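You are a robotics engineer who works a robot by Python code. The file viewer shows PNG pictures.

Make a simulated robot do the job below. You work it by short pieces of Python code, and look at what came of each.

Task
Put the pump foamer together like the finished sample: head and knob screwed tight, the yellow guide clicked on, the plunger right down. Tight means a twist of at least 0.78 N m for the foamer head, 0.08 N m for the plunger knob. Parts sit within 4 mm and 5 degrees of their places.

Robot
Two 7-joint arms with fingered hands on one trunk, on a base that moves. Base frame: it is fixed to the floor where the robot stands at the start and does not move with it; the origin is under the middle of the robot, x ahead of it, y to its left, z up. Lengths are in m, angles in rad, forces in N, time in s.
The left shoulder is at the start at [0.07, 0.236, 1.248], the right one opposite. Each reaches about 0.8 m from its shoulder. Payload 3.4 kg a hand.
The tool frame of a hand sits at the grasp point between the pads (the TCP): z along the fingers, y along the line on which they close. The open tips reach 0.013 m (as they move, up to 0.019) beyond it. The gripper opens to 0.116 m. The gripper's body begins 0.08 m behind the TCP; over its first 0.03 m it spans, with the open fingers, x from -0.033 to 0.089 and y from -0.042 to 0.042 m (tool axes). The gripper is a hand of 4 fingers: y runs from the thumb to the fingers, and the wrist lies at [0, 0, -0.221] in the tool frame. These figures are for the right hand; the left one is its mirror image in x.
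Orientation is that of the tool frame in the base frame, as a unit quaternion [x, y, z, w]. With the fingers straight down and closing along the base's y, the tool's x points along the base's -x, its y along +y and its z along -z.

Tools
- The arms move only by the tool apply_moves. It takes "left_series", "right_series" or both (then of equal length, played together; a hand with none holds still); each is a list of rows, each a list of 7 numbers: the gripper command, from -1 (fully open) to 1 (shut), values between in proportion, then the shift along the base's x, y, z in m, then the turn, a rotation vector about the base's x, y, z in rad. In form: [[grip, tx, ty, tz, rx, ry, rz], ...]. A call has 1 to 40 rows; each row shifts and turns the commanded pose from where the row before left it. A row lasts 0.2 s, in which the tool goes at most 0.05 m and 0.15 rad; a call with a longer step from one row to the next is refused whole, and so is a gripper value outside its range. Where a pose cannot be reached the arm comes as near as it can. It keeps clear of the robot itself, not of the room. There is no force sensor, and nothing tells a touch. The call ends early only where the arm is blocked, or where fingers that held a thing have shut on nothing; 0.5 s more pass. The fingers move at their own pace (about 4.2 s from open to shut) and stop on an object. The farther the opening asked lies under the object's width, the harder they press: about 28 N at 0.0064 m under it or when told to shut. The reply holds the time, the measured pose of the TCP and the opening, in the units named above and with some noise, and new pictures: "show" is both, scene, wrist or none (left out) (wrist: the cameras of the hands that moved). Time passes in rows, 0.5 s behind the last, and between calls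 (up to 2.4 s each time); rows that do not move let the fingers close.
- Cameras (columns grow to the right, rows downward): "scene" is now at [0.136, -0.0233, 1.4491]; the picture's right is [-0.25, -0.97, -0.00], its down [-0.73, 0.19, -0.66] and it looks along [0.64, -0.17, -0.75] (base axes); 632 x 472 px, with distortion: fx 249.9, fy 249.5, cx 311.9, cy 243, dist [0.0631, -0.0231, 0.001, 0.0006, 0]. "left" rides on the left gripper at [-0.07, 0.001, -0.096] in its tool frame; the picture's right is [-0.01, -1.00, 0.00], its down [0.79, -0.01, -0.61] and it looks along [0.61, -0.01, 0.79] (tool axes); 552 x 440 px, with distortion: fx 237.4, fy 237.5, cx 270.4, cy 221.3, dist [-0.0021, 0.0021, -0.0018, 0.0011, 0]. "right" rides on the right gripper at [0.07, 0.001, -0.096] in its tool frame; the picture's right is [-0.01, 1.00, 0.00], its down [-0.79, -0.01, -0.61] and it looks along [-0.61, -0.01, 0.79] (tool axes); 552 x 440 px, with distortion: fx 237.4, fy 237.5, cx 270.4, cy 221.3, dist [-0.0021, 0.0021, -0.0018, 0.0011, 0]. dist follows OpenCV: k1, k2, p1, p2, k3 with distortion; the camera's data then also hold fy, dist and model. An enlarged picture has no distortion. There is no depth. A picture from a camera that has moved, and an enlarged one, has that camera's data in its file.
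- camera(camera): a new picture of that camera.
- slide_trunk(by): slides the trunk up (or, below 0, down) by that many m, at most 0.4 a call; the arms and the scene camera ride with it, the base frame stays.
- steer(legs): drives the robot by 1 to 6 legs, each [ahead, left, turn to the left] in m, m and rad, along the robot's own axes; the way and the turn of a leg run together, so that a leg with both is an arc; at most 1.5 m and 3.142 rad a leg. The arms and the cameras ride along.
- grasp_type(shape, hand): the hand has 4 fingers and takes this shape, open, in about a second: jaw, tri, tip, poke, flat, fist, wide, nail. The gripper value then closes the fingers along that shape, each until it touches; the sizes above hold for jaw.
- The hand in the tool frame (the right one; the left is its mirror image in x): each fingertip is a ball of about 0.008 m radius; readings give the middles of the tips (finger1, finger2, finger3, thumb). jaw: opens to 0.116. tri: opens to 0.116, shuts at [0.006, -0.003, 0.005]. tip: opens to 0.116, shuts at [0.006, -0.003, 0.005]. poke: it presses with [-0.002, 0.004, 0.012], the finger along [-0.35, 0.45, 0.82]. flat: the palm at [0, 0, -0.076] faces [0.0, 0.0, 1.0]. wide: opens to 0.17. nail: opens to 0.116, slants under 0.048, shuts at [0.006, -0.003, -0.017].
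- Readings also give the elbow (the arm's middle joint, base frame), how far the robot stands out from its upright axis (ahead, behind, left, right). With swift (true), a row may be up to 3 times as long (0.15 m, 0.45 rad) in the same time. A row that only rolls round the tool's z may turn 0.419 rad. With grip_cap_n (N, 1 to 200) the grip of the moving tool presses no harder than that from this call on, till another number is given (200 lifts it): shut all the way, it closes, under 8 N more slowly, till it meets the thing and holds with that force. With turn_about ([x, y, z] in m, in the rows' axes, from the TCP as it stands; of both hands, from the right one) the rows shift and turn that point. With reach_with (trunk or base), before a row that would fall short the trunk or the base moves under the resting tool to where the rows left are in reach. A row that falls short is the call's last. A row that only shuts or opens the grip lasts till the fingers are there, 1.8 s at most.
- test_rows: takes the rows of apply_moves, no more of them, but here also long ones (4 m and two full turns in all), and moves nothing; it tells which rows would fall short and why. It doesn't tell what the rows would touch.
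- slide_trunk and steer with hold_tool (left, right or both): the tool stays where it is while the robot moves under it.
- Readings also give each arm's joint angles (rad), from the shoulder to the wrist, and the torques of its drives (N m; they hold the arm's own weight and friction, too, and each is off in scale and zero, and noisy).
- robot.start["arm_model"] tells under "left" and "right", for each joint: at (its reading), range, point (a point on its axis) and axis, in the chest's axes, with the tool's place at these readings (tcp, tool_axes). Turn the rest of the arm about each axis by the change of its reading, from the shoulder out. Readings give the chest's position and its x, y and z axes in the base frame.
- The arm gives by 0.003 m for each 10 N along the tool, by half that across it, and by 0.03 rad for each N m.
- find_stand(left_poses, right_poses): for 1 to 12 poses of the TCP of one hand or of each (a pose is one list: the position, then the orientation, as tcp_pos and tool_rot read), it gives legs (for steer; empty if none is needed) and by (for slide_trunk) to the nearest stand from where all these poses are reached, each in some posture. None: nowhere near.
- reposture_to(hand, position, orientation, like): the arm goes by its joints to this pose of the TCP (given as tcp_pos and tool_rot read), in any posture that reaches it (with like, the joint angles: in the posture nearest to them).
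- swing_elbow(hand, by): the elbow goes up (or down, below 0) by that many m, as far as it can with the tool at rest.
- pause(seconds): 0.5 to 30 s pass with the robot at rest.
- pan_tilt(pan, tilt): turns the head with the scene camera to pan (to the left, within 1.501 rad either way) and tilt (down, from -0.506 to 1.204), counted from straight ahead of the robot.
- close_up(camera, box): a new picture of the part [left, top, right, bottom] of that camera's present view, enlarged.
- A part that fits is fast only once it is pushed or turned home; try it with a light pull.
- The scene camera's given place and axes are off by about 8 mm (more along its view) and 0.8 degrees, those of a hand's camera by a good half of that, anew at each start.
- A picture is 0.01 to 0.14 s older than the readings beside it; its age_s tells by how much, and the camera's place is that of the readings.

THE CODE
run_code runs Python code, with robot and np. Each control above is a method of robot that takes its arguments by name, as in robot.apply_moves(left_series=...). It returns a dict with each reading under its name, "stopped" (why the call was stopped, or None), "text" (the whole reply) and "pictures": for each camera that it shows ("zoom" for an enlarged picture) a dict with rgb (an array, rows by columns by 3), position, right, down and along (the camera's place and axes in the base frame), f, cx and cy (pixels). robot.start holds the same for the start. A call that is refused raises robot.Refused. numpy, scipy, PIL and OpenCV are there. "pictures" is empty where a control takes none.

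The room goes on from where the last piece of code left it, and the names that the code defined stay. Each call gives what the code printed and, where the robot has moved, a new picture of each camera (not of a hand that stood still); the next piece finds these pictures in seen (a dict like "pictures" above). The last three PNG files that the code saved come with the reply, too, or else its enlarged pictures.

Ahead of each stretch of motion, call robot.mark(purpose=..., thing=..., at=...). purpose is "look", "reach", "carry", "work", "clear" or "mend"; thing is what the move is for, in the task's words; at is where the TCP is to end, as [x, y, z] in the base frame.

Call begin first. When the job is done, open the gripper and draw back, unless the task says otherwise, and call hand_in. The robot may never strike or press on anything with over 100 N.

Request:
begin()

```text
The code runs in /workdir/runs/start0.
time_s: 0.0
left_tcp_pos: [0.513, 0.0486, 1.1159]
left_tool_rot: [0.0, 1.0, 0.001, 0.0]
left_width: 0.1158
left_shape: jaw
left_fingertips: [[-0.0191, 0.0658, 0.0054], [0.0186, 0.0665, 0.0043], [0.0186, -0.0663, 0.005], [-0.0198, -0.0654, 0.0056]]
left_joint angles: [1.576, 0.295, -1.288, 1.349, -1.63, 1.848, -0.524]
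left_joint torques: [14.85, -0.37, 5.46, 0.66, 0.07, -0.04, 0.03]
left_elbow: [0.338, 0.2878, 1.261]
right_tcp_pos: [0.3565, -0.3354, 1.1316]
right_tool_rot: [0.0, 1.0, 0.001, 0.0]
right_width: 0.1156
right_shape: jaw
right_fingertips: [[0.0189, 0.0658, 0.0045], [-0.0189, 0.0655, 0.0047], [-0.0189, -0.0663, 0.0046], [0.0188, -0.0654, 0.0047]]
right_joint angles: [0.833, 1.367, -0.405, 2.178, -1.431, 2.005, 2.33]
right_joint torques: [7.24, 4.98, 3.1, -0.82, -0.04, 0.04, -0.06]
right_elbow: [0.1361, -0.5009, 1.2228]
trunk travel left (down, up): [-0.755, 0.185]
robot x, y, heading: [-0.0009, 0.0045, -0.001]
stands out: [0.61, 0.263, 0.36, 0.575]
chest position: [0.0035, -0.0011, 1.2484]
chest axes: [[1.0, 0.0, -0.0026], [0.0, 1.0, 0.0012], [0.0026, -0.0012, 1.0]]
head pan, tilt: [-0.257, 0.852]
at 0 s; pictures: scene, right, left
```

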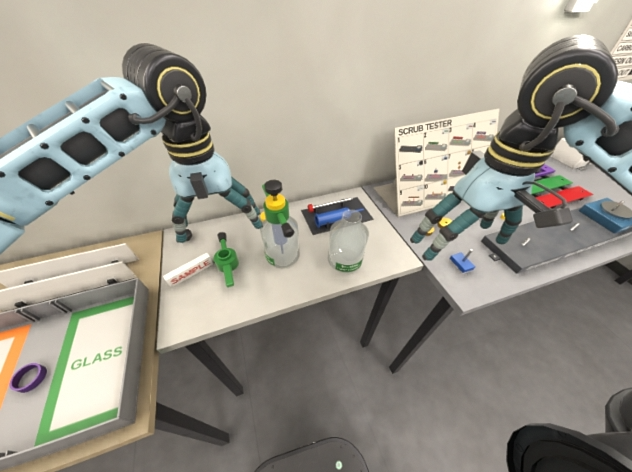

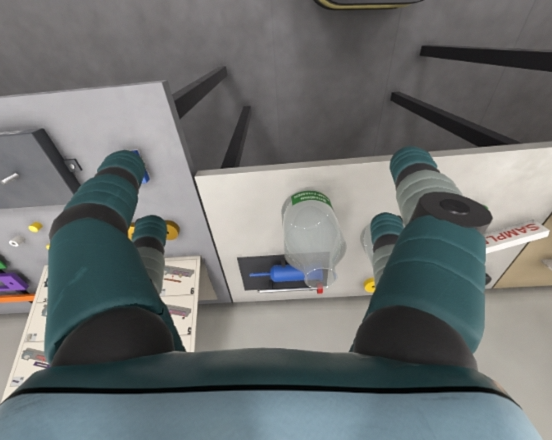

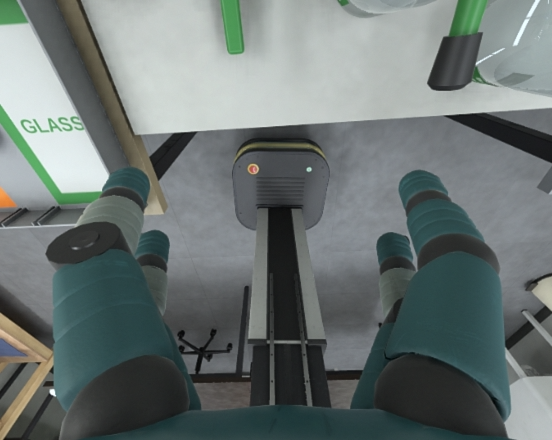

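```python
from PIL import Image
import json
print(robot.start.keys())
print(robot.start["arm_model"])
def save(p,name):
    Image.fromarray(np.asarray(p['rgb']).astype(np.uint8)).save(name)
r=robot.close_up(camera="scene",box=[150,160,400,310]); z0=r['pictures']['zoom']; save(z0,'a.png'); print({k:v for k,v in z0.items() if k!='rgb'}, z0['rgb'].shape)
r=robot.close_up(camera="scene",box=[290,180,390,280]); z1=r['pictures']['zoom']; save(z1,'b.png')
r=robot.close_up(camera="scene",box=[205,170,310,295]); z2=r['pictures']['zoom']; save(z2,'c.png')
```

```text
dict_keys(['stopped', 'text', 'time_s', 'left_tcp_pos', 'left_tool_rot', 'left_width', 'left_shape', 'left_fingertips', 'left_joint angles', 'left_joint torques', 'left_elbow', 'right_tcp_pos', 'right_tool_rot', 'right_width', 'right_shape', 'right_fingertips', 'right_joint angles', 'right_joint torques', 'right_elbow', 'trunk travel left (down, up)', 'robot x, y, heading', 'stands out', 'chest position', 'chest axes', 'head pan, tilt', 'pictures', 'arm_model'])
{'left': {'at': [1.57621, 0.29531, -1.28823, 1.34966, -1.63101, 1.84795, -0.5243], 'range': [[-1.15192, 2.96706], [-0.40143, 2.56563], [-2.56563, 2.56563], [0.03491, 2.51327], [-2.86234, 2.86234], [-2.00713, 2.00713], [-3.00197, 3.00197]], 'point': [[0.0667, 0.1707, 0.0001], [0.0667, 0.2376, 0.0], [0.1452, 0.2614, 0.0006], [0.3363, 0.2908, 0.0101], [0.408, 0.2239, 0.0354], [0.5071, 0.0521, 0.0925], [0.5073, 0.0521, 0.0375]], 'axis': [[0.0, -1.0, 0.0012], [-0.0081, 0.0012, 1.0], [-0.9567, -0.2911, -0.0074], [0.0889, -0.2678, -0.9594], [-0.4803, 0.8323, -0.2768], [0.8657, 0.5006, 0.0031], [-0.0044, 0.0014, 1.0]], 'slides': [False, False, False, False, False, False, False], 'tcp': [0.5081, 0.0518, -0.1289], 'tool_axes': [[-1.0, -0.0001, -0.0044], [-0.0001, 1.0,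 -0.0014], [0.0044, -0.0014, -1.0]]}, 'right': {'at': [0.83182, 1.36659, -0.40492, 2.178, -1.43134, 2.00608, 2.33001], 'range': [[-1.15192, 2.96706], [-0.40143, 2.56563], [-2.56563, 2.56563], [0.03491, 2.51327], [-2.86234, 2.86234], [-2.00713, 2.00713], [-3.00197, 3.00197]], 'point': [[0.0667, -0.1677, 0.0005], [0.0667, -0.2346, 0.0005], [0.079, -0.315, -0.0105], [0.1337, -0.5002, -0.0243], [0.2157, -0.4612, 0.0205], [0.3511, -0.3323, 0.1079], [0.3513, -0.3324, 0.0529]], 'axis': [[0.0, -1.0, 0.0012], [-0.6716, -0.0009, -0.7409], [0.1503, -0.9794, -0.1351], [-0.4023, -0.1854, 0.8966], [0.6559, 0.6249, 0.4235], [-0.6884, 0.7253, -0.0039], [0.0042, -0.0014, -1.0]], 'slides': [False, False, False, False, False, False, False], 'tcp': [0.352, -0.3326, -0.1135], 'tool_axes': [[-1.0, -0.0001, -0.0042], [-0.0001, 1.0, -0.0014], [0.0042, -0.0014, -1.0]]}}
{'position': array([ 0.136 , -0.0233,  1.4491]), 'right': array([-2.541e-01, -9.672e-01, -5.000e-04]), 'down': array([-0.7292,  0.1919, -0.6568]), 'along': array([ 0.6354, -0.1666, -0.754 ]), 'f': 641.8, 'cx': 407.4, 'cy': 256.5, 'age_s': 0.044} (472, 632, 3)
at 0 s; pictures: a.png, b.png, c.png
```

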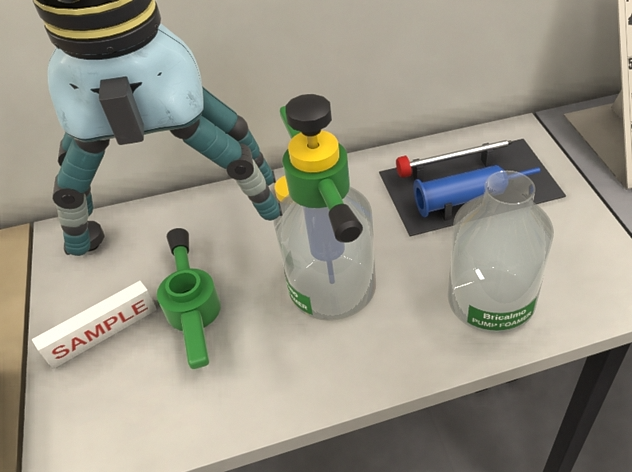

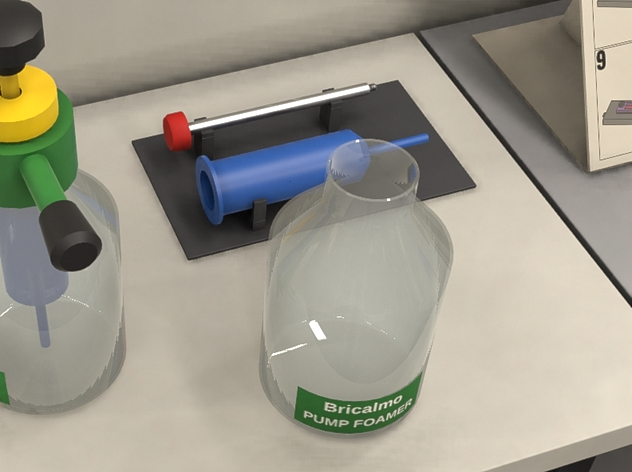

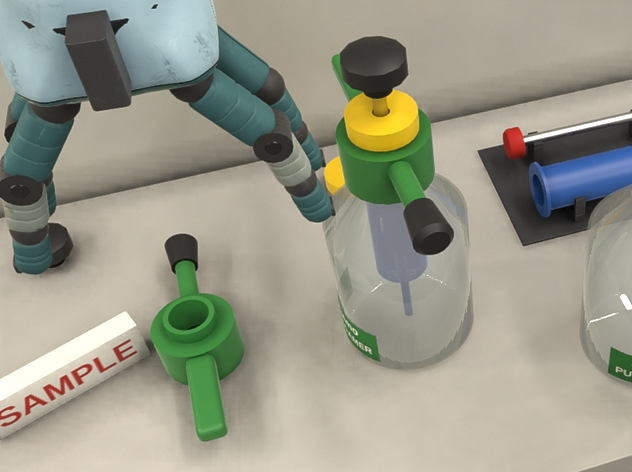

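```python
def cam(p): return {k:v for k,v in p.items() if k!='rgb'}
def zoom(c,box,name):
    r=robot.close_up(camera=c,box=box); z=r['pictures']['zoom']; save(z,name); print(name,cam(z),z['rgb'].shape); return z
for k,p in robot.start['pictures'].items(): print(k,cam(p))
print(cam(z1),cam(z2))
zr0=zoom('right',[225,180,385,308],'a.png')
zr1=zoom('right',[235,235,335,315],'b.png')
zs3=zoom('scene',[245,175,305,245],'c.png')
```

```text
scene {'position': array([ 0.136 , -0.0233,  1.4491]), 'right': array([-2.541e-01, -9.672e-01, -5.000e-04]), 'down': array([-0.7292,  0.1919, -0.6568]), 'along': array([ 0.6354, -0.1666, -0.754 ]), 'f': 249.9, 'cx': 311.9, 'cy': 243.0, 'fy': 249.5, 'dist': array([ 0.0631, -0.0231,  0.001 ,  0.0006,  0.    ]), 'model': 'radial', 'age_s': 0.044}
right {'position': array([ 0.2881, -0.3338,  1.2281]), 'right': array([0.0092, 1.    , 0.0014]), 'down': array([ 0.7955, -0.0083,  0.6059]), 'along': array([ 0.6058, -0.0045, -0.7956]), 'f': 237.4, 'cx': 270.4, 'cy': 221.3, 'fy': 237.5, 'dist': array([-0.0021,  0.0021, -0.0018,  0.0011,  0.    ]), 'model': 'radial', 'age_s': 0.035}
left {'position': array([0.5832, 0.0516, 1.2124]), 'right': array([ 9.2e-03, -1.0e+00, -7.0e-04]), 'down': array([-0.7942, -0.0077,  0.6075]), 'along': array([-0.6075, -0.0052, -0.7943]), 'f': 237.4, 'cx': 270.4, 'cy': 221.3, 'fy': 237.5, 'dist': array([-0.0021,  0.0021, -0.0018,  0.0011,  0.    ]), 'model': 'radial', 'age_s': 0.037}
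{'position': array([ 0.136 , -0.0233,  1.4491]), 'right': array([-2.541e-01, -9.672e-01, -5.000e-04]), 'down': array([-0.7292,  0.1919, -0.6568]), 'along': array([ 0.6354, -0.1666, -0.754 ]), 'f': 1181.9, 'cx': 184.2, 'cy': 297.2, 'age_s': 0.044} {'position': array([ 0.136 , -0.0233,  1.4491]), 'right': array([-2.541e-01, -9.672e-01, -5.000e-04]), 'down': array([-0.7292,  0.1919, -0.6568]), 'along': array([ 0.6354, -0.1666, -0.754 ]), 'f': 946.3, 'cx': 519.9, 'cy': 275.6, 'age_s': 0.044}
a.png {'position': array([ 0.2881, -0.3338,  1.2281]), 'right': array([0.0092, 1.    , 0.0014]), 'down': array([ 0.7955, -0.0083,  0.6059]), 'along': array([ 0.6058, -0.0045, -0.7956]), 'f': 818.1, 'cx': 157.0, 'cy': 142.6, 'age_s': 0.035} (443, 552, 3)
b.png {'position': array([ 0.2881, -0.3338,  1.2281]), 'right': array([0.0092, 1.    , 0.0014]), 'down': array([ 0.7955, -0.0083,  0.6059]), 'along': array([ 0.6058, -0.0045, -0.7956]), 'f': 1309.2, 'cx': 195.7, 'cy': -75.4, 'age_s': 0.035} (443, 552, 3)
c.png {'position': array([ 0.136 , -0.0233,  1.4491]), 'right': array([-2.541e-01, -9.672e-01, -5.000e-04]), 'down': array([-0.7292,  0.1919, -0.6568]), 'along': array([ 0.6354, -0.1666, -0.754 ]), 'f': 1689.5, 'cx': 564.2, 'cy': 458.5, 'age_s': 0.044} (472, 632, 3)
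at 0 s; pictures: a.png, b.png, c.png
```

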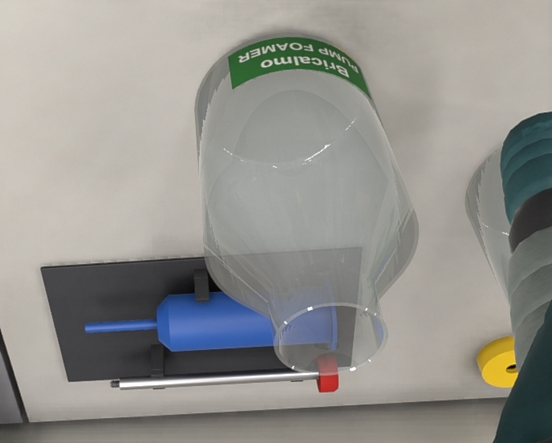

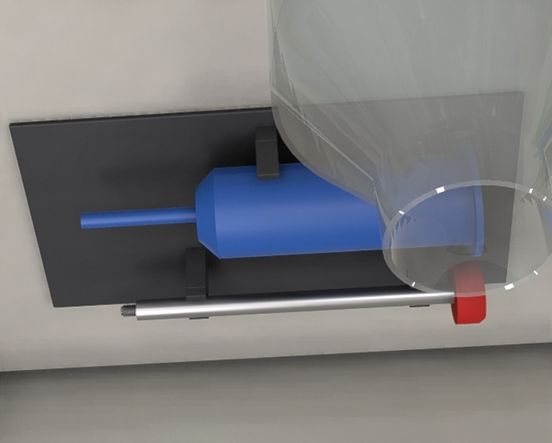

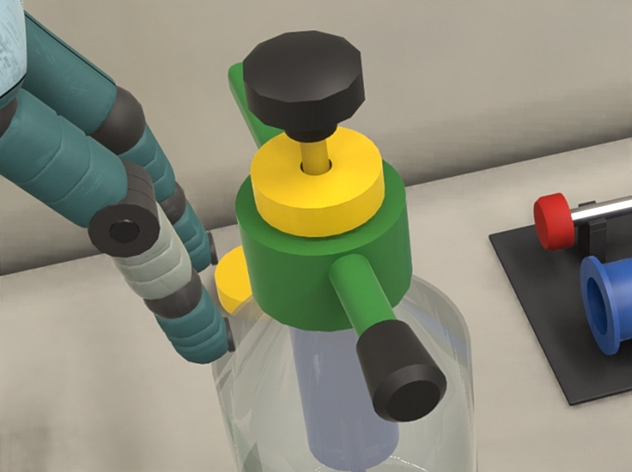

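```python
import cv2
from scipy.spatial.transform import Rotation as Rot
np.set_printoptions(precision=4,suppress=True,linewidth=160)
def ray(p,u,v):
    if 'dist' in p:
        K=np.array([[p['f'],0,p['cx']],[0,p.get('fy',p['f']),p['cy']],[0,0,1]])
        x,y=cv2.undistortPoints(np.array([[[u,v]]],float),K,np.array(p['dist'],float))[0,0]
    else:
        x=(u-p['cx'])/p['f'];y=(v-p['cy'])/p['f']
    d=np.array(p['along'])+x*np.array(p['right'])+y*np.array(p['down'])
    return np.array(p['position'],float),d/np.linalg.norm(d)
def tri(*obs):
    A=np.zeros((3,3));b=np.zeros(3);R=[]
    for p,u,v in obs:
        o,d=ray(p,u,v);M=np.eye(3)-np.outer(d,d);A+=M;b+=M@o;R.append((o,M))
    X=np.linalg.solve(A,b)
    return X,[round(float(np.linalg.norm(M@(X-o))),4) for o,M in R]
def onz(p,u,v,z):
    o,d=ray(p,u,v);return o+d*(z-o[2])/d[2]
def proj(p,X):
    X=np.atleast_2d(X)-np.array(p['position'])
    c=np.stack([X@p['right'],X@p['down'],X@p['along']],1)
    x=c[:,0]/c[:,2];y=c[:,1]/c[:,2]
    if 'dist' in p:
        k1,k2,p1,p2,k3=p['dist'];r2=x*x+y*y;s=1+k1*r2+k2*r2**2+k3*r2**3
        x,y=x*s+2*p1*x*y+p2*(r2+2*x*x),y*s+p1*(r2+2*y*y)+2*p2*x*y
    return np.stack([p['cx']+p['f']*x,p['cy']+p.get('fy',p['f'])*y],1)
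print('mat near right',tri((z1,476,186),(zr1,10,124)))
print('mat far right',tri((z1,398,81),(zr1,52,306)))
print('mat near left',tri((z1,189,259),(zr1,523,93)))
print('rod tip',tri((z1,377,87),(zr1,121,311)))
print('tube tip',tri((z1,428,137),(zr1,81,220)))
print('neck',tri((z1,373,170),(zr0,331,337)))
print('red',tri((z1,178,131),(zr1,470,294)))
S0=robot.start['pictures']
print('table corner near right',tri((S0['scene'],423,266),(S0['right'],196,175)))
print('table corner near left',tri((S0['scene'],157,348),(S0['left'],134,134)))
print('table corner far right',tri((z1,414,33),(zr0,29,422)))
```

```text
mat near right (array([ 0.7467, -0.4272,  0.7865]), [0.0022, 0.0022])
mat far right (array([ 0.895 , -0.4188,  0.781 ]), [0.0019, 0.0019])
mat near left (array([ 0.7291, -0.1828,  0.7856]), [0.002, 0.002])
rod tip (array([ 0.8501, -0.3771,  0.8178]), [0.0019, 0.0019])
tube tip (array([ 0.7781, -0.3929,  0.8195]), [0.0024, 0.0024])
neck (array([ 0.5932, -0.2557,  0.9817]), [0.0024, 0.0024])
red (array([ 0.8351, -0.2014,  0.8205]), [0.0023, 0.0023])
table corner near right (array([ 0.5012, -0.4831,  0.7966]), [0.0015, 0.0015])
table corner near left (array([0.4502, 0.2919, 0.7921]), [0.0031, 0.0031])
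table corner far right (array([ 0.9582, -0.4596,  0.78  ]), [0.0021, 0.0021])
at 0 s; pictures: none, as the robot has not moved
```

```python
zs4=zoom('scene',[185,225,270,293],'a.png')
zs5=zoom('scene',[165,222,205,252],'b.png')
zs6=zoom('scene',[298,190,378,245],'c.png')
print('base light',tri((S0['scene'],339,465),(S0['left'],309,169)))
```

```text
a.png {'position': array([ 0.136 , -0.0233,  1.4491]), 'right': array([-0.2541, -0.9672, -0.0005]), 'down': array([-0.7292,  0.1919, -0.6568]), 'along': array([ 0.6354, -0.1666, -0.754 ]), 'f': 1740.2, 'cx': 897.3, 'cy': 125.4, 'age_s': 0.044} (472, 632, 3)
b.png {'position': array([ 0.136 , -0.0233,  1.4491]), 'right': array([-0.2541, -0.9672, -0.0005]), 'down': array([-0.7292,  0.1919, -0.6568]), 'along': array([ 0.6354, -0.1666, -0.754 ]), 'f': 3913.1, 'cx': 2275.1, 'cy': 329.9, 'age_s': 0.044} (472, 632, 3)
c.png {'position': array([ 0.136 , -0.0233,  1.4491]), 'right': array([-0.2541, -0.9672, -0.0005]), 'down': array([-0.7292,  0.1919, -0.6568]), 'along': array([ 0.6354, -0.1666, -0.754 ]), 'f': 1982.6, 'cx': 109.9, 'cy': 438.2, 'age_s': 0.044} (472, 632, 3)
base light (array([ 0.1211, -0.1225,  0.2196]), [0.0034, 0.0034])
at 0 s; pictures: a.png, b.png, c.png
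```

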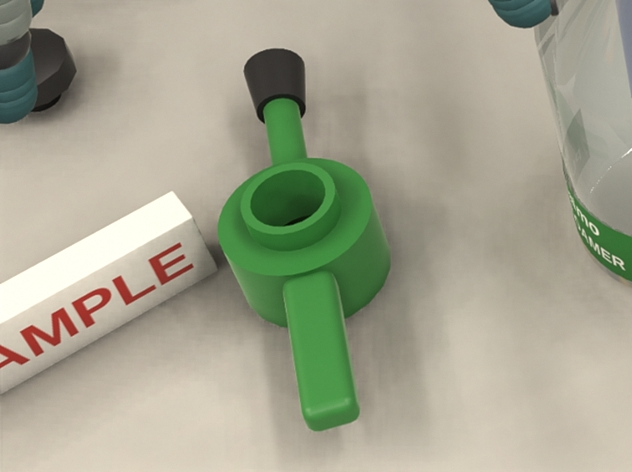

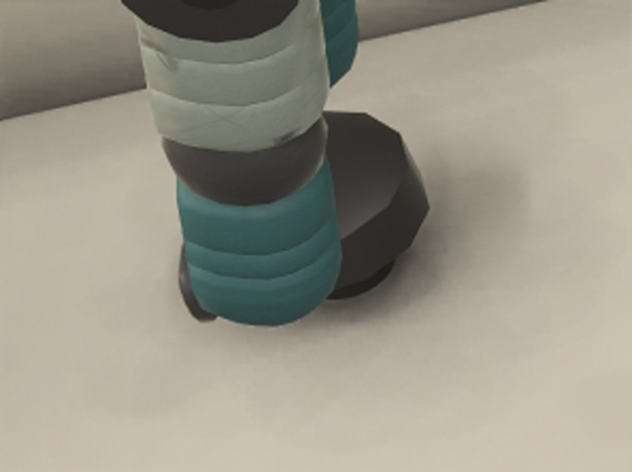

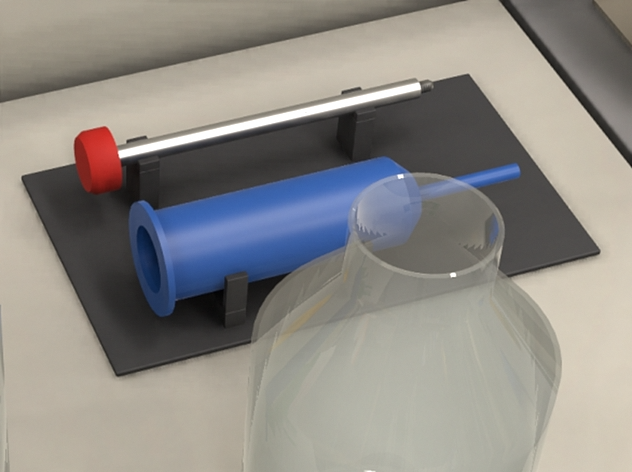

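```python
import time
def mosaic(c,box,k=4):
    W,H,f0=(632,472,249.9) if c=='scene' else (552,440,237.4)
    tw,th=W/k,H/k
    l,t,r,b=box
    nx=max(1,int(np.ceil((r-l-tw)/(tw*0.9)))+1); ny=max(1,int(np.ceil((b-t-th)/(th*0.9)))+1)
    tiles=[]
    for y in (np.linspace(t,b-th,ny) if ny>1 else [(t+b-th)/2]):
        for x in (np.linspace(l,r-tw,nx) if nx>1 else [(l+r-tw)/2]):
            x=min(max(x,0),W-tw);y=min(max(y,0),H-th)
            tiles.append(robot.close_up(camera=c,box=[int(round(x)),int(round(y)),int(round(x+tw)),int(round(y+th))])['pictures']['zoom'])
    f=f0*k
    ex=[[(0-p['cx'])/p['f'],(0-p['cy'])/p['f'],(p['rgb'].shape[1]-1-p['cx'])/p['f'],(p['rgb'].shape[0]-1-p['cy'])/p['f']] for p in tiles]
    ex=np.array(ex);x0,y0=ex[:,0].min(),ex[:,1].min();x1,y1=ex[:,2].max(),ex[:,3].max()
    cx,cy=-x0*f,-y0*f;w,h=int((x1-x0)*f),int((y1-y0)*f)
    out=np.zeros((h,w,3),np.uint8)
    for p in tiles:
        s=f/p['f'];M=np.array([[s,0,cx-s*p['cx']],[0,s,cy-s*p['cy']]])
        im=cv2.warpAffine(np.asarray(p['rgb'],np.uint8),M,(w,h),flags=cv2.INTER_CUBIC,borderMode=cv2.BORDER_REPLICATE)
        m=cv2.warpAffine(np.ones(p['rgb'].shape[:2],np.uint8),M,(w,h),flags=cv2.INTER_NEAREST)
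        out[m>0]=im[m>0]
    q={kk:np.mean([p[kk] for p in tiles],0) for kk in ('position','right','down','along')}
    q.update(f=f,cx=cx,cy=cy,rgb=out,cam=c,sd=np.std([p['position'] for p in tiles],0))
    return q
t=time.time()
M={}
M['s0']=mosaic('scene',[120,100,560,400],4);print(time.time()-t,M['s0']['rgb'].shape,M['s0']['sd'])
M['r0']=mosaic('right',[60,100,552,340],4);print(time.time()-t,M['r0']['rgb'].shape,M['r0']['sd'])
M['l0']=mosaic('left',[60,0,552,300],3);print(time.time()-t,M['l0']['rgb'].shape)
save(M['s0'],'a.png');save(M['r0'],'b.png');save(M['l0'],'c.png')
```

```text
7.876458168029785 (1182, 1722, 3) [0. 0. 0.]
16.9139883518219 (965, 1966, 3) [0. 0. 0.]
23.761966228485107 (901, 1474, 3)
at 0 s; pictures: a.png, b.png, c.png
```

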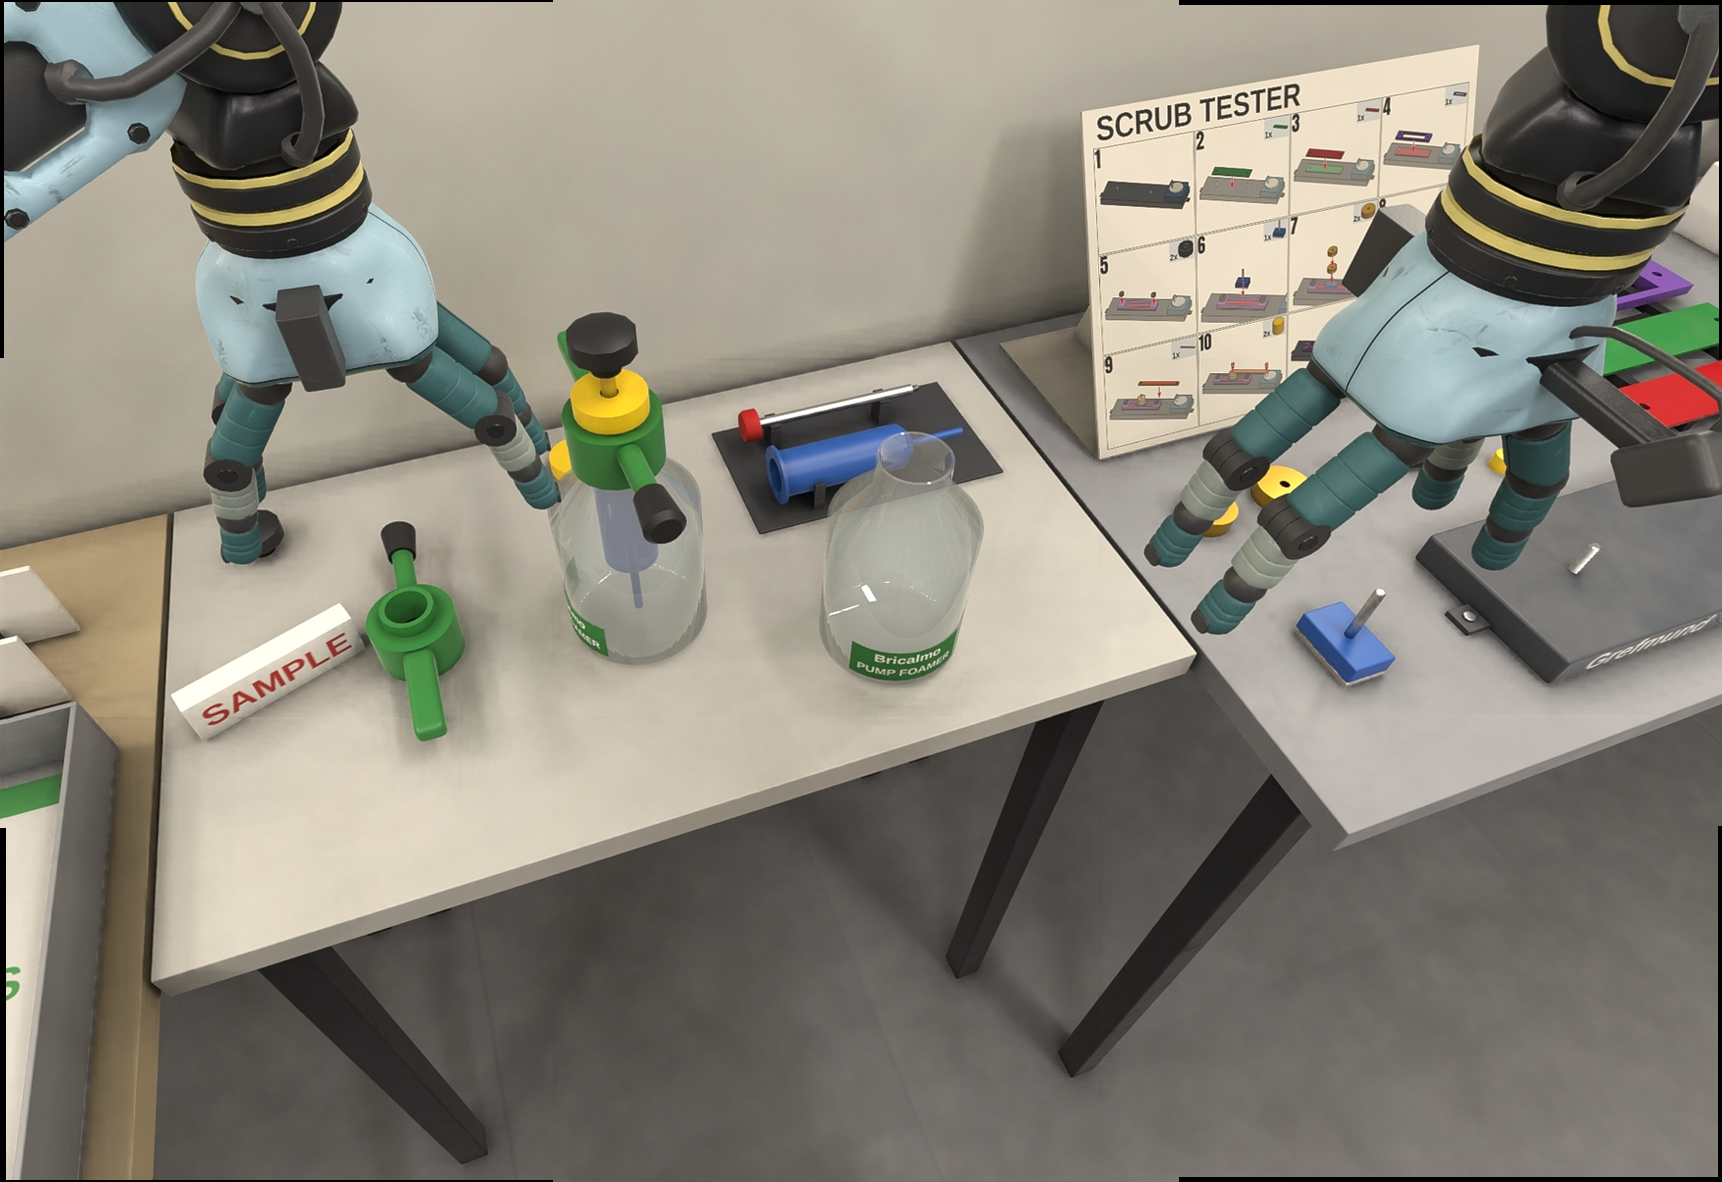

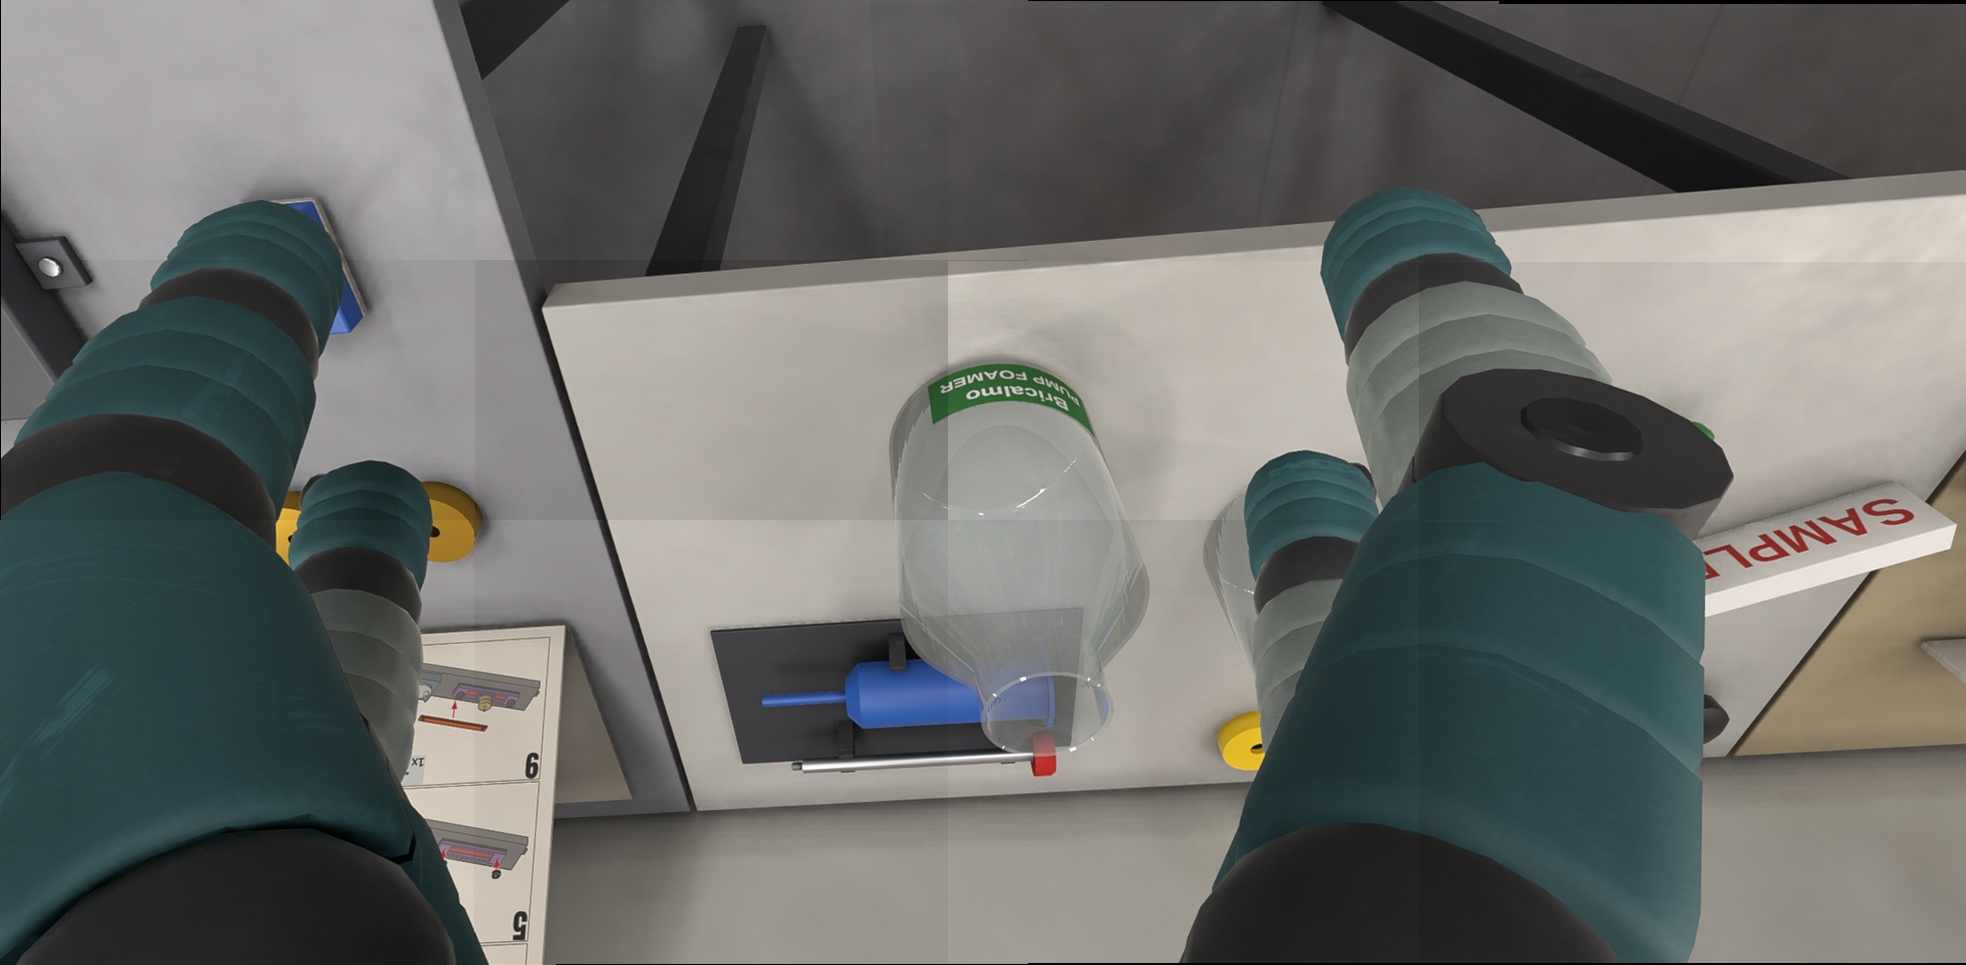

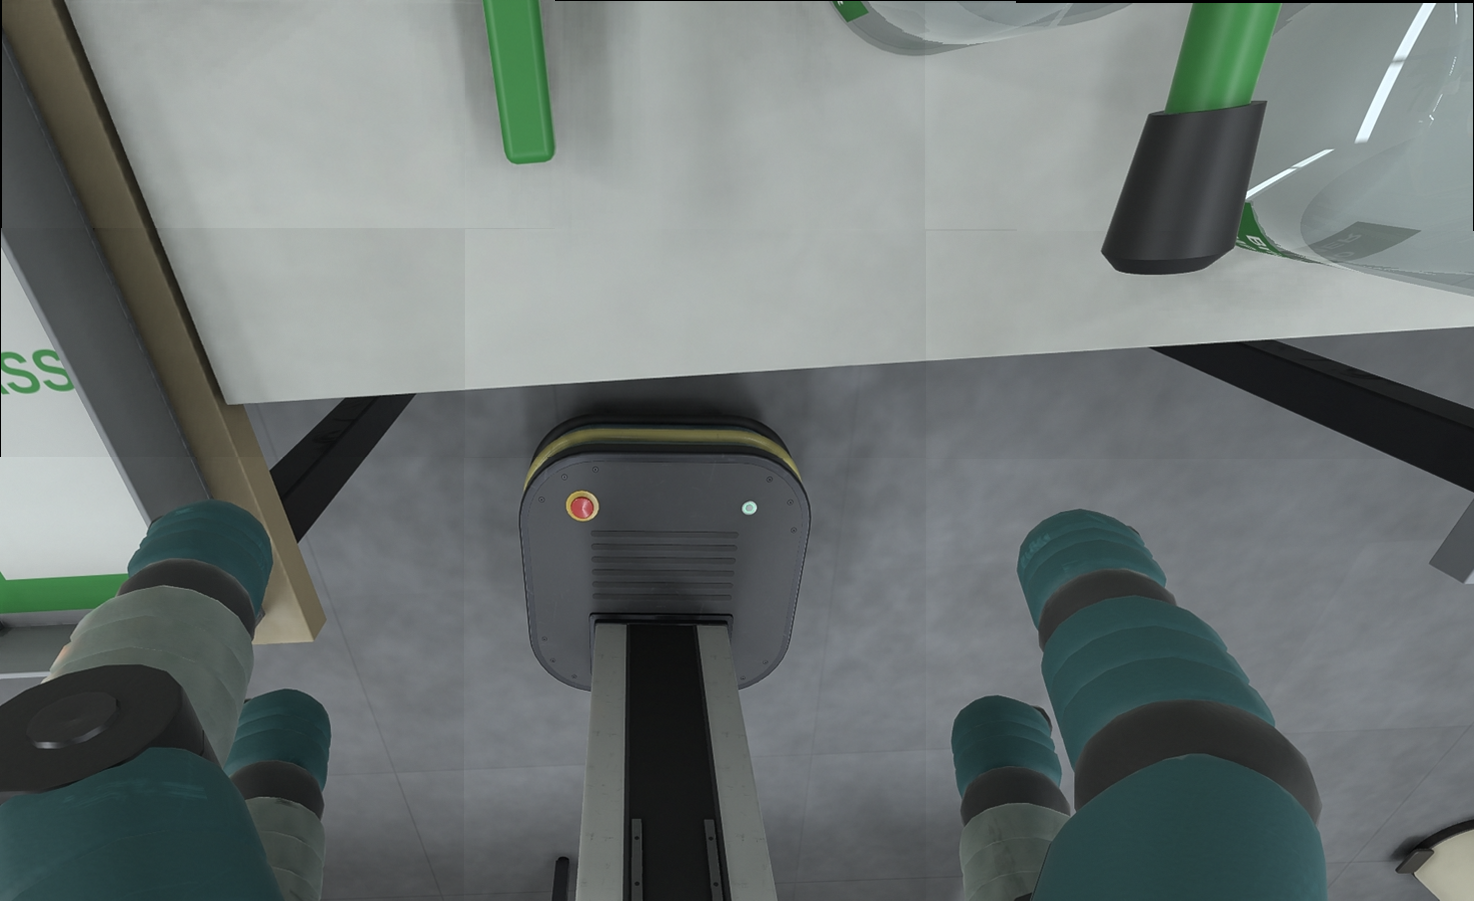

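```python
s0,r0,l0=M['s0'],M['r0'],M['l0']
ZT=0.788
for n,uv in dict(cornerNL=(152,980),cornerNR=(1195,657),cornerFR=(950,342),cornerFL=(174,514),gray_corner=(1350,835)).items(): print(n,onz(s0,*uv,ZT))
print('legs',onz(s0,475,1160,0),onz(s0,960,975,0),onz(s0,1073,1076,0))
print('wood corner',onz(l0,312,641,ZT),onz(S0['scene'],154,433,ZT))
print('base',onz(l0,660,420,0.12),onz(l0,520,520,0.22),onz(l0,810,520,0.22),onz(l0,660,622,0.22))
print('head handle tip',tri((s0,431,733),(l0,530,160)))
print('sample nozzle tip',tri((s0,665,527),(l0,1165,262)))
print('bottle front bottom',onz(s0,893,683,ZT),onz(s0,822,615,ZT))
print('sample bottom front',onz(s0,640,661,ZT),onz(s0,706,600,ZT))
print('head top',onz(s0,405,603,ZT+0.055),'knob',onz(s0,258,528,ZT+0.03),'guide',onz(r0,1258,748,ZT+0.018))
# sample's heights, given axis
def onaxis(p,u,v,xy):
    o,d=ray(p,u,v);t=((np.array(xy)-o[:2])@d[:2])/(d[:2]@d[:2]);return o+t*d
for xy in [(0.625,-0.075)]:
  for n,uv in dict(knobtop=(303,60),guidetop=(317,166),headtop=(321,195)).items(): print(n,onaxis(zs3,*uv,xy))
```

```text
cornerNL [0.4495 0.2972 0.788 ]
cornerNR [ 0.507  -0.4891  0.788 ]
cornerFR [ 0.9515 -0.4557  0.788 ]
cornerFL [0.8899 0.3318 0.788 ]
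gray_corner [ 0.3403 -0.5128  0.788 ]
legs [0.4818 0.2546 0.    ] [ 0.5394 -0.4274  0.    ] [ 0.3786 -0.5224  0.    ]
wood corner [0.2767 0.2851 0.788 ] [0.2732 0.278  0.788 ]
base [0.2167 0.009  0.12  ] [0.0964 0.221  0.22  ] [ 0.1006 -0.2199  0.22  ] [-0.0885  0.0022  0.22  ]
head handle tip (array([0.5674, 0.1025, 0.8238]), [0.0045, 0.0045])
sample nozzle tip (array([ 0.5544, -0.0784,  1.0083]), [0.0037, 0.0037])
bottle front bottom [ 0.5454 -0.2433  0.788 ] [ 0.6256 -0.209   0.788 ]
sample bottom front [ 0.6178 -0.0524  0.788 ] [ 0.6662 -0.1183  0.788 ]
head top [0.6789 0.117  0.843 ] knob [0.8192 0.2434 0.818 ] guide [ 0.8453 -0.0465  0.806 ]
knobtop [ 0.6261 -0.0594  1.1023]
guidetop [ 0.6262 -0.0591  1.0563]
headtop [ 0.6262 -0.059   1.0427]
at 0 s; pictures: none, as the robot has not moved
```

```python
from scipy.optimize import least_squares
AM=robot.start['arm_model']
def fk(h,q,chest=None,full=False):
    m=AM[h];T=np.eye(4);pts=[];axs=[]
    for i in range(7):
        a=np.array(m['axis'][i]);a=a/np.linalg.norm(a);p=np.array(m['point'][i])
        pts.append(T[:3,:3]@p+T[:3,3]);axs.append(T[:3,:3]@a)
        R=Rot.from_rotvec(a*(q[i]-m['at'][i])).as_matrix()
        A=np.eye(4);A[:3,:3]=R;A[:3,3]=p-R@p;T=T@A
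    P=T[:3,:3]@np.array(m['tcp'])+T[:3,3];R=T[:3,:3]@np.array(m['tool_axes']).T
    pts=np.array(pts);axs=np.array(axs)
    if chest is not None:
        cp,cR=chest;P=cR@P+cp;R=cR@R;pts=pts@cR.T+cp;axs=axs@cR.T
    return (P,R,pts,axs) if full else (P,R)
def chest_of(r): return np.array(r['chest position']),np.array(r['chest axes']).T
def stand(x,y,th=0,dz=0): return np.array([x+0.0035,y,1.2484+dz]),Rot.from_euler('z',th).as_matrix()
def ik(h,P,R,chest,q0,w=0.003):
    lo,hi=np.array(AM[h]['range']).T
    q0=np.clip(q0,lo+0.031,hi-0.031)
    def f(q):
        p,r=fk(h,q,chest)
        return np.r_[p-P,0.2*Rot.from_matrix(r@R.T).as_rotvec(),w*0.1*(q-q0)]
    s=least_squares(f,q0,bounds=(lo+0.03,hi-0.03))
    return s.x,np.linalg.norm(s.fun[:6])
def Rzx(z,x):
    z=np.array(z,float);z/=np.linalg.norm(z);x=np.array(x,float);x-=z*(x@z);x/=np.linalg.norm(x)
    return np.stack([x,np.cross(z,x),z],1)
st=robot.start
for h in('left','right'): print(fk(h,st[h+'_joint angles'],chest_of(st))[0],st[h+'_tcp_pos'])
def chain(h,poses,chest,q0,n=6,pr=True):
    q=np.array(q0);out=[]
    for name,P,R in poses:
        p0,R0=fk(h,q,chest);rv=Rot.from_matrix(R@R0.T).as_rotvec();worst=0
        for s in np.linspace(0,1,n+1)[1:]:
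            q,e=ik(h,p0+(np.array(P)-p0)*s,Rot.from_rotvec(rv*s).as_matrix()@R0,chest,q);worst=max(worst,e)
        if pr: print(name,q.round(2),'err %.4f worst %.4f'%(e,worst),'elbow',fk(h,q,chest,True)[2][3].round(3))
        out.append(q)
    return out
B=np.array([0.597,-0.257])
d=np.deg2rad
for stn in [(0.27,-0.10),(0.28,-0.05)]:
    ch=stand(*stn);print(stn)
    hz=[np.cos(d(70)),np.sin(d(70)),0]
    chain('right',[('pre',(0.74,-0.25,0.95),Rzx([0,0,-1],[0,1,0])),('barrel',(0.772,-0.25,0.82),Rzx([0,0,-1],[0,1,0])),
      ('up',(0.772,-0.27,1.0),Rzx([0,0,-1],[0,1,0])),
      ('over',(*B,1.17),Rzx(hz,[0,0,1])),('in',(*B,1.02),Rzx(hz,[0,0,1])),('hold',(*B,0.87),Rzx(hz,[0,0,1]))],ch,st['right_joint angles'])
    chain('right',[('rod',(0.845,-0.34,0.82),Rzx([0,0,-1],[0,-1,0])),('up',(0.8,-0.34,1.0),Rzx([0,0,-1],[0,-1,0])),('over',(*B,1.17),Rzx(hz,[0,0,1]))],ch,st['right_joint angles'])
    chain('left',[('head',(0.68,0.117,0.81),Rzx([0,0,-1],[-1,0,0])),('on',(*B,1.0),Rzx([0,0,-1],[-1,0,0])),('knob on',(*B,1.12),Rzx([0,0,-1],[-1,0,0])),('guide',(0.845,-0.047,0.80),Rzx([0,0,-1],[-1,0,0])),('knob',(0.82,0.243,0.81),Rzx([0,0,-1],[-1,0,0]))],ch,st['left_joint angles'])
```

```text
[0.5111 0.0507 1.1182] [0.513, 0.0486, 1.1159]
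[ 0.3554 -0.3335  1.1339] [0.3565, -0.3354, 1.1316]
(0.27, -0.1)
pre [ 0.3   0.    0.01  1.83 -2.83  1.98  2.97] err 0.0959 worst 0.0959 elbow [ 0.449 -0.336  0.996]
barrel [ 0.41  0.03 -0.06  1.31 -2.83  1.71  2.97] err 0.0761 worst 0.0761 elbow [ 0.476 -0.341  1.01 ]
up [ 0.46  0.04  0.01  1.74 -2.83  1.98  2.97] err 0.1012 worst 0.1012 elbow [ 0.488 -0.347  1.017]
over [-1.12  1.09  0.8   2.47 -0.27  0.74  2.97] err 0.0133 worst 0.1202 elbow [ 0.25  -0.586  1.184]
in [-0.85  1.13  0.14  2.18 -0.29  0.78  2.57] err 0.0000 worst 0.0000 elbow [ 0.273 -0.583  1.152]
hold [-0.4   0.82 -0.35  1.62 -0.5   1.02  2.42] err 0.0000 worst 0.0000 elbow [ 0.29  -0.527  1.059]
rod [ 0.96  0.43 -1.08  0.89 -2.12  1.38  0.37] err 0.0000 worst 0.0000 elbow [ 0.561 -0.425  1.113]
up [ 1.08  0.71 -0.95  1.51 -1.96  1.81  0.63] err 0.0000 worst 0.0000 elbow [ 0.545 -0.495  1.159]
over [ 0.96  1.94 -1.4   2.48 -2.83 -0.75 -0.64] err 0.0039 worst 0.0433 elbow [ 0.282 -0.599  1.295]
head [ 1.01  0.91 -1.58  1.8  -2.03  1.23 -0.59] err 0.0000 worst 0.0000 elbow [0.501 0.336 1.146]
on [ 1.27 -0.24 -1.42  1.44 -1.89  1.75  0.06] err 0.0000 worst 0.0000 elbow [0.589 0.045 1.178]
knob on [ 1.47 -0.31 -1.2   1.39 -1.74  1.95  0.08] err 0.0000 worst 0.0000 elbow [0.592 0.028 1.234]
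guide [ 1.13 -0.22 -1.46  0.2  -1.87  1.19 -1.12] err 0.0025 worst 0.0025 elbow [0.578 0.051 1.141]
knob [ 1.14  0.23 -0.93  0.06 -2.13  1.29 -1.76] err 0.0288 worst 0.0312 elbow [0.594 0.177 1.151]
(0.28, -0.05)
pre [ 0.23  0.07  0.07  1.92 -2.83  1.98  2.97] err 0.0826 worst 0.0826 elbow [ 0.441 -0.305  0.99 ]
barrel [ 0.35  0.1  -0.01  1.4  -2.83  1.75  2.97] err 0.0617 worst 0.0617 elbow [ 0.471 -0.311  1.003]
up [ 0.39  0.11  0.06  1.84 -2.83  1.98  2.97] err 0.0914 worst 0.0914 elbow [ 0.48  -0.318  1.009]
over [-1.12  0.96  0.86  2.35 -0.28  0.98  2.97] err 0.0218 worst 0.1265 elbow [ 0.234 -0.522  1.172]
in [-0.99  1.03  0.36  2.1  -0.36  0.98  2.65] err 0.0000 worst 0.0000 elbow [ 0.254 -0.524  1.154]
hold [-0.48  0.81 -0.2   1.55 -0.53  1.18  2.45] err 0.0000 worst 0.0000 elbow [ 0.288 -0.48   1.065]
rod [ 0.92  0.54 -1.03  0.95 -2.11  1.39  0.31] err 0.0000 worst 0.0000 elbow [ 0.556 -0.405  1.112]
up [ 1.03  0.83 -0.9   1.54 -1.94  1.8   0.55] err 0.0000 worst 0.0000 elbow [ 0.532 -0.472  1.162]
over [ 0.9   2.09 -1.4   2.41 -2.83 -0.95 -0.65] err 0.0000 worst 0.0320 elbow [ 0.266 -0.536  1.321]
head [ 1.01  0.79 -1.6   1.82 -2.07  1.27 -0.46] err 0.0000 worst 0.0000 elbow [0.531 0.362 1.135]
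on [ 1.46 -0.37 -1.57  1.28 -1.69  1.55  0.08] err 0.0092 worst 0.0092 elbow [0.593 0.062 1.221]
knob on [ 1.93 -0.37 -1.57  1.23 -1.22  1.52  0.03] err 0.0097 worst 0.0097 elbow [0.579 0.062 1.334]
guide [ 1.16 -0.3  -1.8   0.2  -1.56  1.14 -1.02] err 0.0091 worst 0.0091 elbow [0.579 0.079 1.142]
knob [ 1.18  0.14 -2.19  0.06 -0.92  1.29 -1.66] err 0.0402 worst 0.0406 elbow [0.597 0.201 1.128]
at 0 s; pictures: none, as the robot has not moved
```

```python
def down(az,tilt=None):
    return Rzx([0,0,-1],[np.cos(d(az)),np.sin(d(az)),0])
def horiz(az,up=1,pitch=0):
    return Rzx([np.cos(d(az))*np.cos(d(pitch)),np.sin(d(az))*np.cos(d(pitch)),-np.sin(d(pitch))],[0,0,up])
ch=stand(0.30,-0.09,-0.2)
qs=chain('right',[('pre',(0.6,-0.49,1.13),down(274)),('pre',(0.772,-0.24,1.0),down(274)),('barrel',(0.772,-0.22,0.82),down(274)),
  ('up',(0.772,-0.24,1.0),down(274)),
  ('over',(*B,1.17),horiz(55,-1)),('in',(*B,1.02),horiz(55,-1)),('back',(0.55,-0.33,1.02),Rzx([np.cos(d(55)),np.sin(d(55)),0],[-1,1,0])),('back',(0.55,-0.33,1.02),horiz(55,1)),('hold',(*B,0.87),horiz(55,1))],ch,st['right_joint angles'])
chain('left',[('a',(0.7,0.1,1.1),down(270)),('hover',(0.69,0.135,1.08),down(8)),('head',(0.68,0.117,0.81),down(8)),('on',(*B,1.0),down(-20)),('knob on',(*B,1.12),down(-20)),('guide',(0.845,-0.047,0.80),down(-20)),('knob',(0.82,0.243,0.81),down(0))],ch,st['left_joint angles'])

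LAST=dict(robot.start)
CMD={h:[np.array(st[h+'_tcp_pos']),Rot.from_quat(st[h+'_tool_rot']).as_matrix(),-1.0] for h in('left','right')}
def meas(h,r=None):
    r=r or LAST
    return np.array(r[h+'_tcp_pos']),Rot.from_quat(r[h+'_tool_rot']).as_matrix()
def gw(w,full=0.116): return float(np.clip(1-2*w/full,-1,1))
def dense(h,wps,smooth=0.0):
    # wps: list of (P,R); returns dense list of poses
    P0,R0,_=CMD[h];Ps=[P0];Rs=[R0]
    for P,R in wps:
        P=np.array(P,float);R=Rs[-1] if R is None else R
        p0,r0=Ps[-1],Rs[-1];rv=Rot.from_matrix(R@r0.T).as_rotvec()
        n=max(2,int(max(np.linalg.norm(P-p0)/0.001,np.linalg.norm(rv)/0.003)))
        for s in np.linspace(0,1,n+1)[1:]:
            Ps.append(p0+(P-p0)*s);Rs.append(Rot.from_rotvec(rv*s).as_matrix()@r0)
    Ps=np.array(Ps);Q=Rot.from_matrix(np.array(Rs)).as_quat()
    for i in range(1,len(Q)):
        if Q[i]@Q[i-1]<0:Q[i]*=-1
    k=int(smooth/0.001)
    if k>0:
        N=len(Ps);P2=Ps.copy();Q2=Q.copy()
        for i in range(N):
            w=min(k,i,N-1-i);P2[i]=Ps[i-w:i+w+1].mean(0);Q2[i]=Q[i-w:i+w+1].mean(0)
        Ps,Q=P2,Q2
    return Ps,Rot.from_quat(Q)
def rows_for(h,wps,grip=None,v=0.04,w=0.13,smooth=0.04,n=None,ease=True):
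    Ps,Rs=dense(h,wps,smooth)
    ds=np.maximum(np.linalg.norm(np.diff(Ps,axis=0),axis=1)/v,(Rs[1:]*Rs[:-1].inv()).magnitude()/w)+1e-9
    S=np.r_[0,np.cumsum(ds)];L=S[-1]
    def prof(n):
        if not ease: return np.ones(n)
        i=np.arange(n)+0.5;return np.minimum(1,np.minimum(i/2.0,(n-i)/2.5))
    if n is None:
        n=1
        while prof(n).sum()<L:n+=1
    pr=prof(n);s=np.r_[0,np.cumsum(pr)]/pr.sum()*L;s[-1]=L;s=np.minimum(s,L)
    from scipy.spatial.transform import Slerp
    Pq=np.stack([np.interp(s,S,Ps[:,i]) for i in range(3)],1);Rq=Slerp(S,Rs)(s)
    g=CMD[h][2] if grip is None else grip
    return [[float(g),*map(float,Pq[i+1]-Pq[i]),*map(float,(Rq[i+1]*Rq[i].inv()).as_rotvec())] for i in range(n)]
LOG=[]
def report(r,hs=('left','right')):
    print('t',r.get('time_s'),'stopped',r['stopped'],'trunk',r.get('trunk travel left (down, up)'))
    for h in hs:
        P,R=meas(h,r)
        print(h,'P',P,'dP(mm)',((P-CMD[h][0])*1000).round(1),'dR',Rot.from_matrix(R@CMD[h][1].T).as_rotvec().round(4),'w',r[h+'_width'],'\n   q',r[h+'_joint angles'],'tau',r[h+'_joint torques'],'elbow',r[h+'_elbow'])
def run(left=None,right=None,quiet=False,**kw):
    global LAST
    n=max(len(left or []),len(right or []));ser={}
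    for h,rw in(('left',left),('right',right)):
        if rw: ser[h]=rw+[[rw[-1][0],0,0,0,0,0,0]]*(n-len(rw))
    for i in range(0,n,40):
        r=robot.apply_moves(**{h+'_series':s[i:i+40] for h,s in ser.items()},**kw)
        for h,s in ser.items():
            for row in s[i:i+40]:
                CMD[h][0]=CMD[h][0]+np.array(row[1:4]);CMD[h][1]=Rot.from_rotvec(row[4:7]).as_matrix()@CMD[h][1];CMD[h][2]=row[0]
        LAST.update(r);LOG.append({k:v for k,v in r.items() if k!='pictures'})
        if r['stopped']: print(r['text']);break
    if not quiet: report(LAST,list(ser))
    return r
Lrows=rows_for('left',[((0.43,0.175,1.10),down(280)),((0.345,0.30,1.08),down(19.5))],w=0.14,smooth=0)
Rrows=rows_for('right',[(CMD['right'][0]+[0.03,0,-0.01],down(285.5))],n=len(Lrows))
print(len(Lrows));print(robot.test_rows(left_series=Lrows,right_series=Rrows)['text'])
```

```text
pre [ 1.02  1.35 -0.63  2.11 -1.46  1.98  0.46] err 0.0000 worst 0.0000 elbow [ 0.347 -0.606  1.229]
pre [ 1.17  0.33 -1.14  1.51 -1.97  1.82  0.78] err 0.0000 worst 0.0000 elbow [ 0.556 -0.445  1.157]
barrel [ 0.95  0.21 -1.32  1.21 -2.17  1.44  0.69] err 0.0000 worst 0.0000 elbow [ 0.538 -0.408  1.096]
up [ 1.18  0.33 -1.15  1.51 -1.97  1.82  0.78] err 0.0000 worst 0.0000 elbow [ 0.556 -0.446  1.158]
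over [-1.12  1.32  0.73  2.48 -0.05  0.56 -0.37] err 0.0299 worst 0.0299 elbow [ 0.234 -0.591  1.209]
in [-0.67  1.22 -0.17  2.29 -0.07  0.53 -0.84] err 0.0000 worst 0.0000 elbow [ 0.233 -0.575  1.154]
back [-0.76  1.99 -0.47  2.23  0.86  1.13 -0.06] err 0.0000 worst 0.0000 elbow [ 0.356 -0.601  1.304]
back [-0.98  2.24 -0.39  2.23  1.07  1.35  1.35] err 0.0000 worst 0.0000 elbow [ 0.425 -0.579  1.317]
hold [-1.12  1.73  0.    2.23  0.76  0.57  1.53] err 0.1022 worst 0.1022 elbow [ 0.319 -0.608  1.242]
a [ 1.43  1.3  -1.16  2.28 -1.41  1.81  1.19] err 0.0000 worst 0.0000 elbow [0.563 0.362 1.246]
hover [ 1.4   1.48 -1.2   2.34 -1.44  1.73  2.78] err 0.0000 worst 0.0000 elbow [0.522 0.384 1.25 ]
head [ 0.92  1.23 -1.62  2.08 -2.12  1.12  2.89] err 0.0000 worst 0.0000 elbow [0.556 0.355 1.176]
on [ 1.   -0.11 -1.22  1.68 -2.14  1.98  2.97] err 0.0047 worst 0.0081 elbow [0.632 0.027 1.112]
knob on [ 1.43 -0.14 -1.18  1.55 -1.68  1.98  2.97] err 0.0258 worst 0.0258 elbow [0.664 0.013 1.224]
guide [ 1.02  0.43 -1.42  1.14 -2.    1.29  2.16] err 0.0000 worst 0.0000 elbow [0.653 0.17  1.116]
knob [ 0.86  1.17 -1.33  1.44 -1.79  1.13  2.06] err 0.0000 worst 0.0000 elbow [0.567 0.345 1.167]
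28
every row is in reach
left fingertips at the last pose, as now bent (base frame): [[0.349, 0.233, 1.076], [0.385, 0.246, 1.076], [0.341, 0.37, 1.076], [0.305, 0.358, 1.076]]
right fingertips at the last pose, as now bent (base frame): [[0.329, -0.37, 1.117], [0.319, -0.334, 1.117], [0.446, -0.298, 1.117], [0.456, -0.335, 1.117]]
at 0 s; pictures: scene
```

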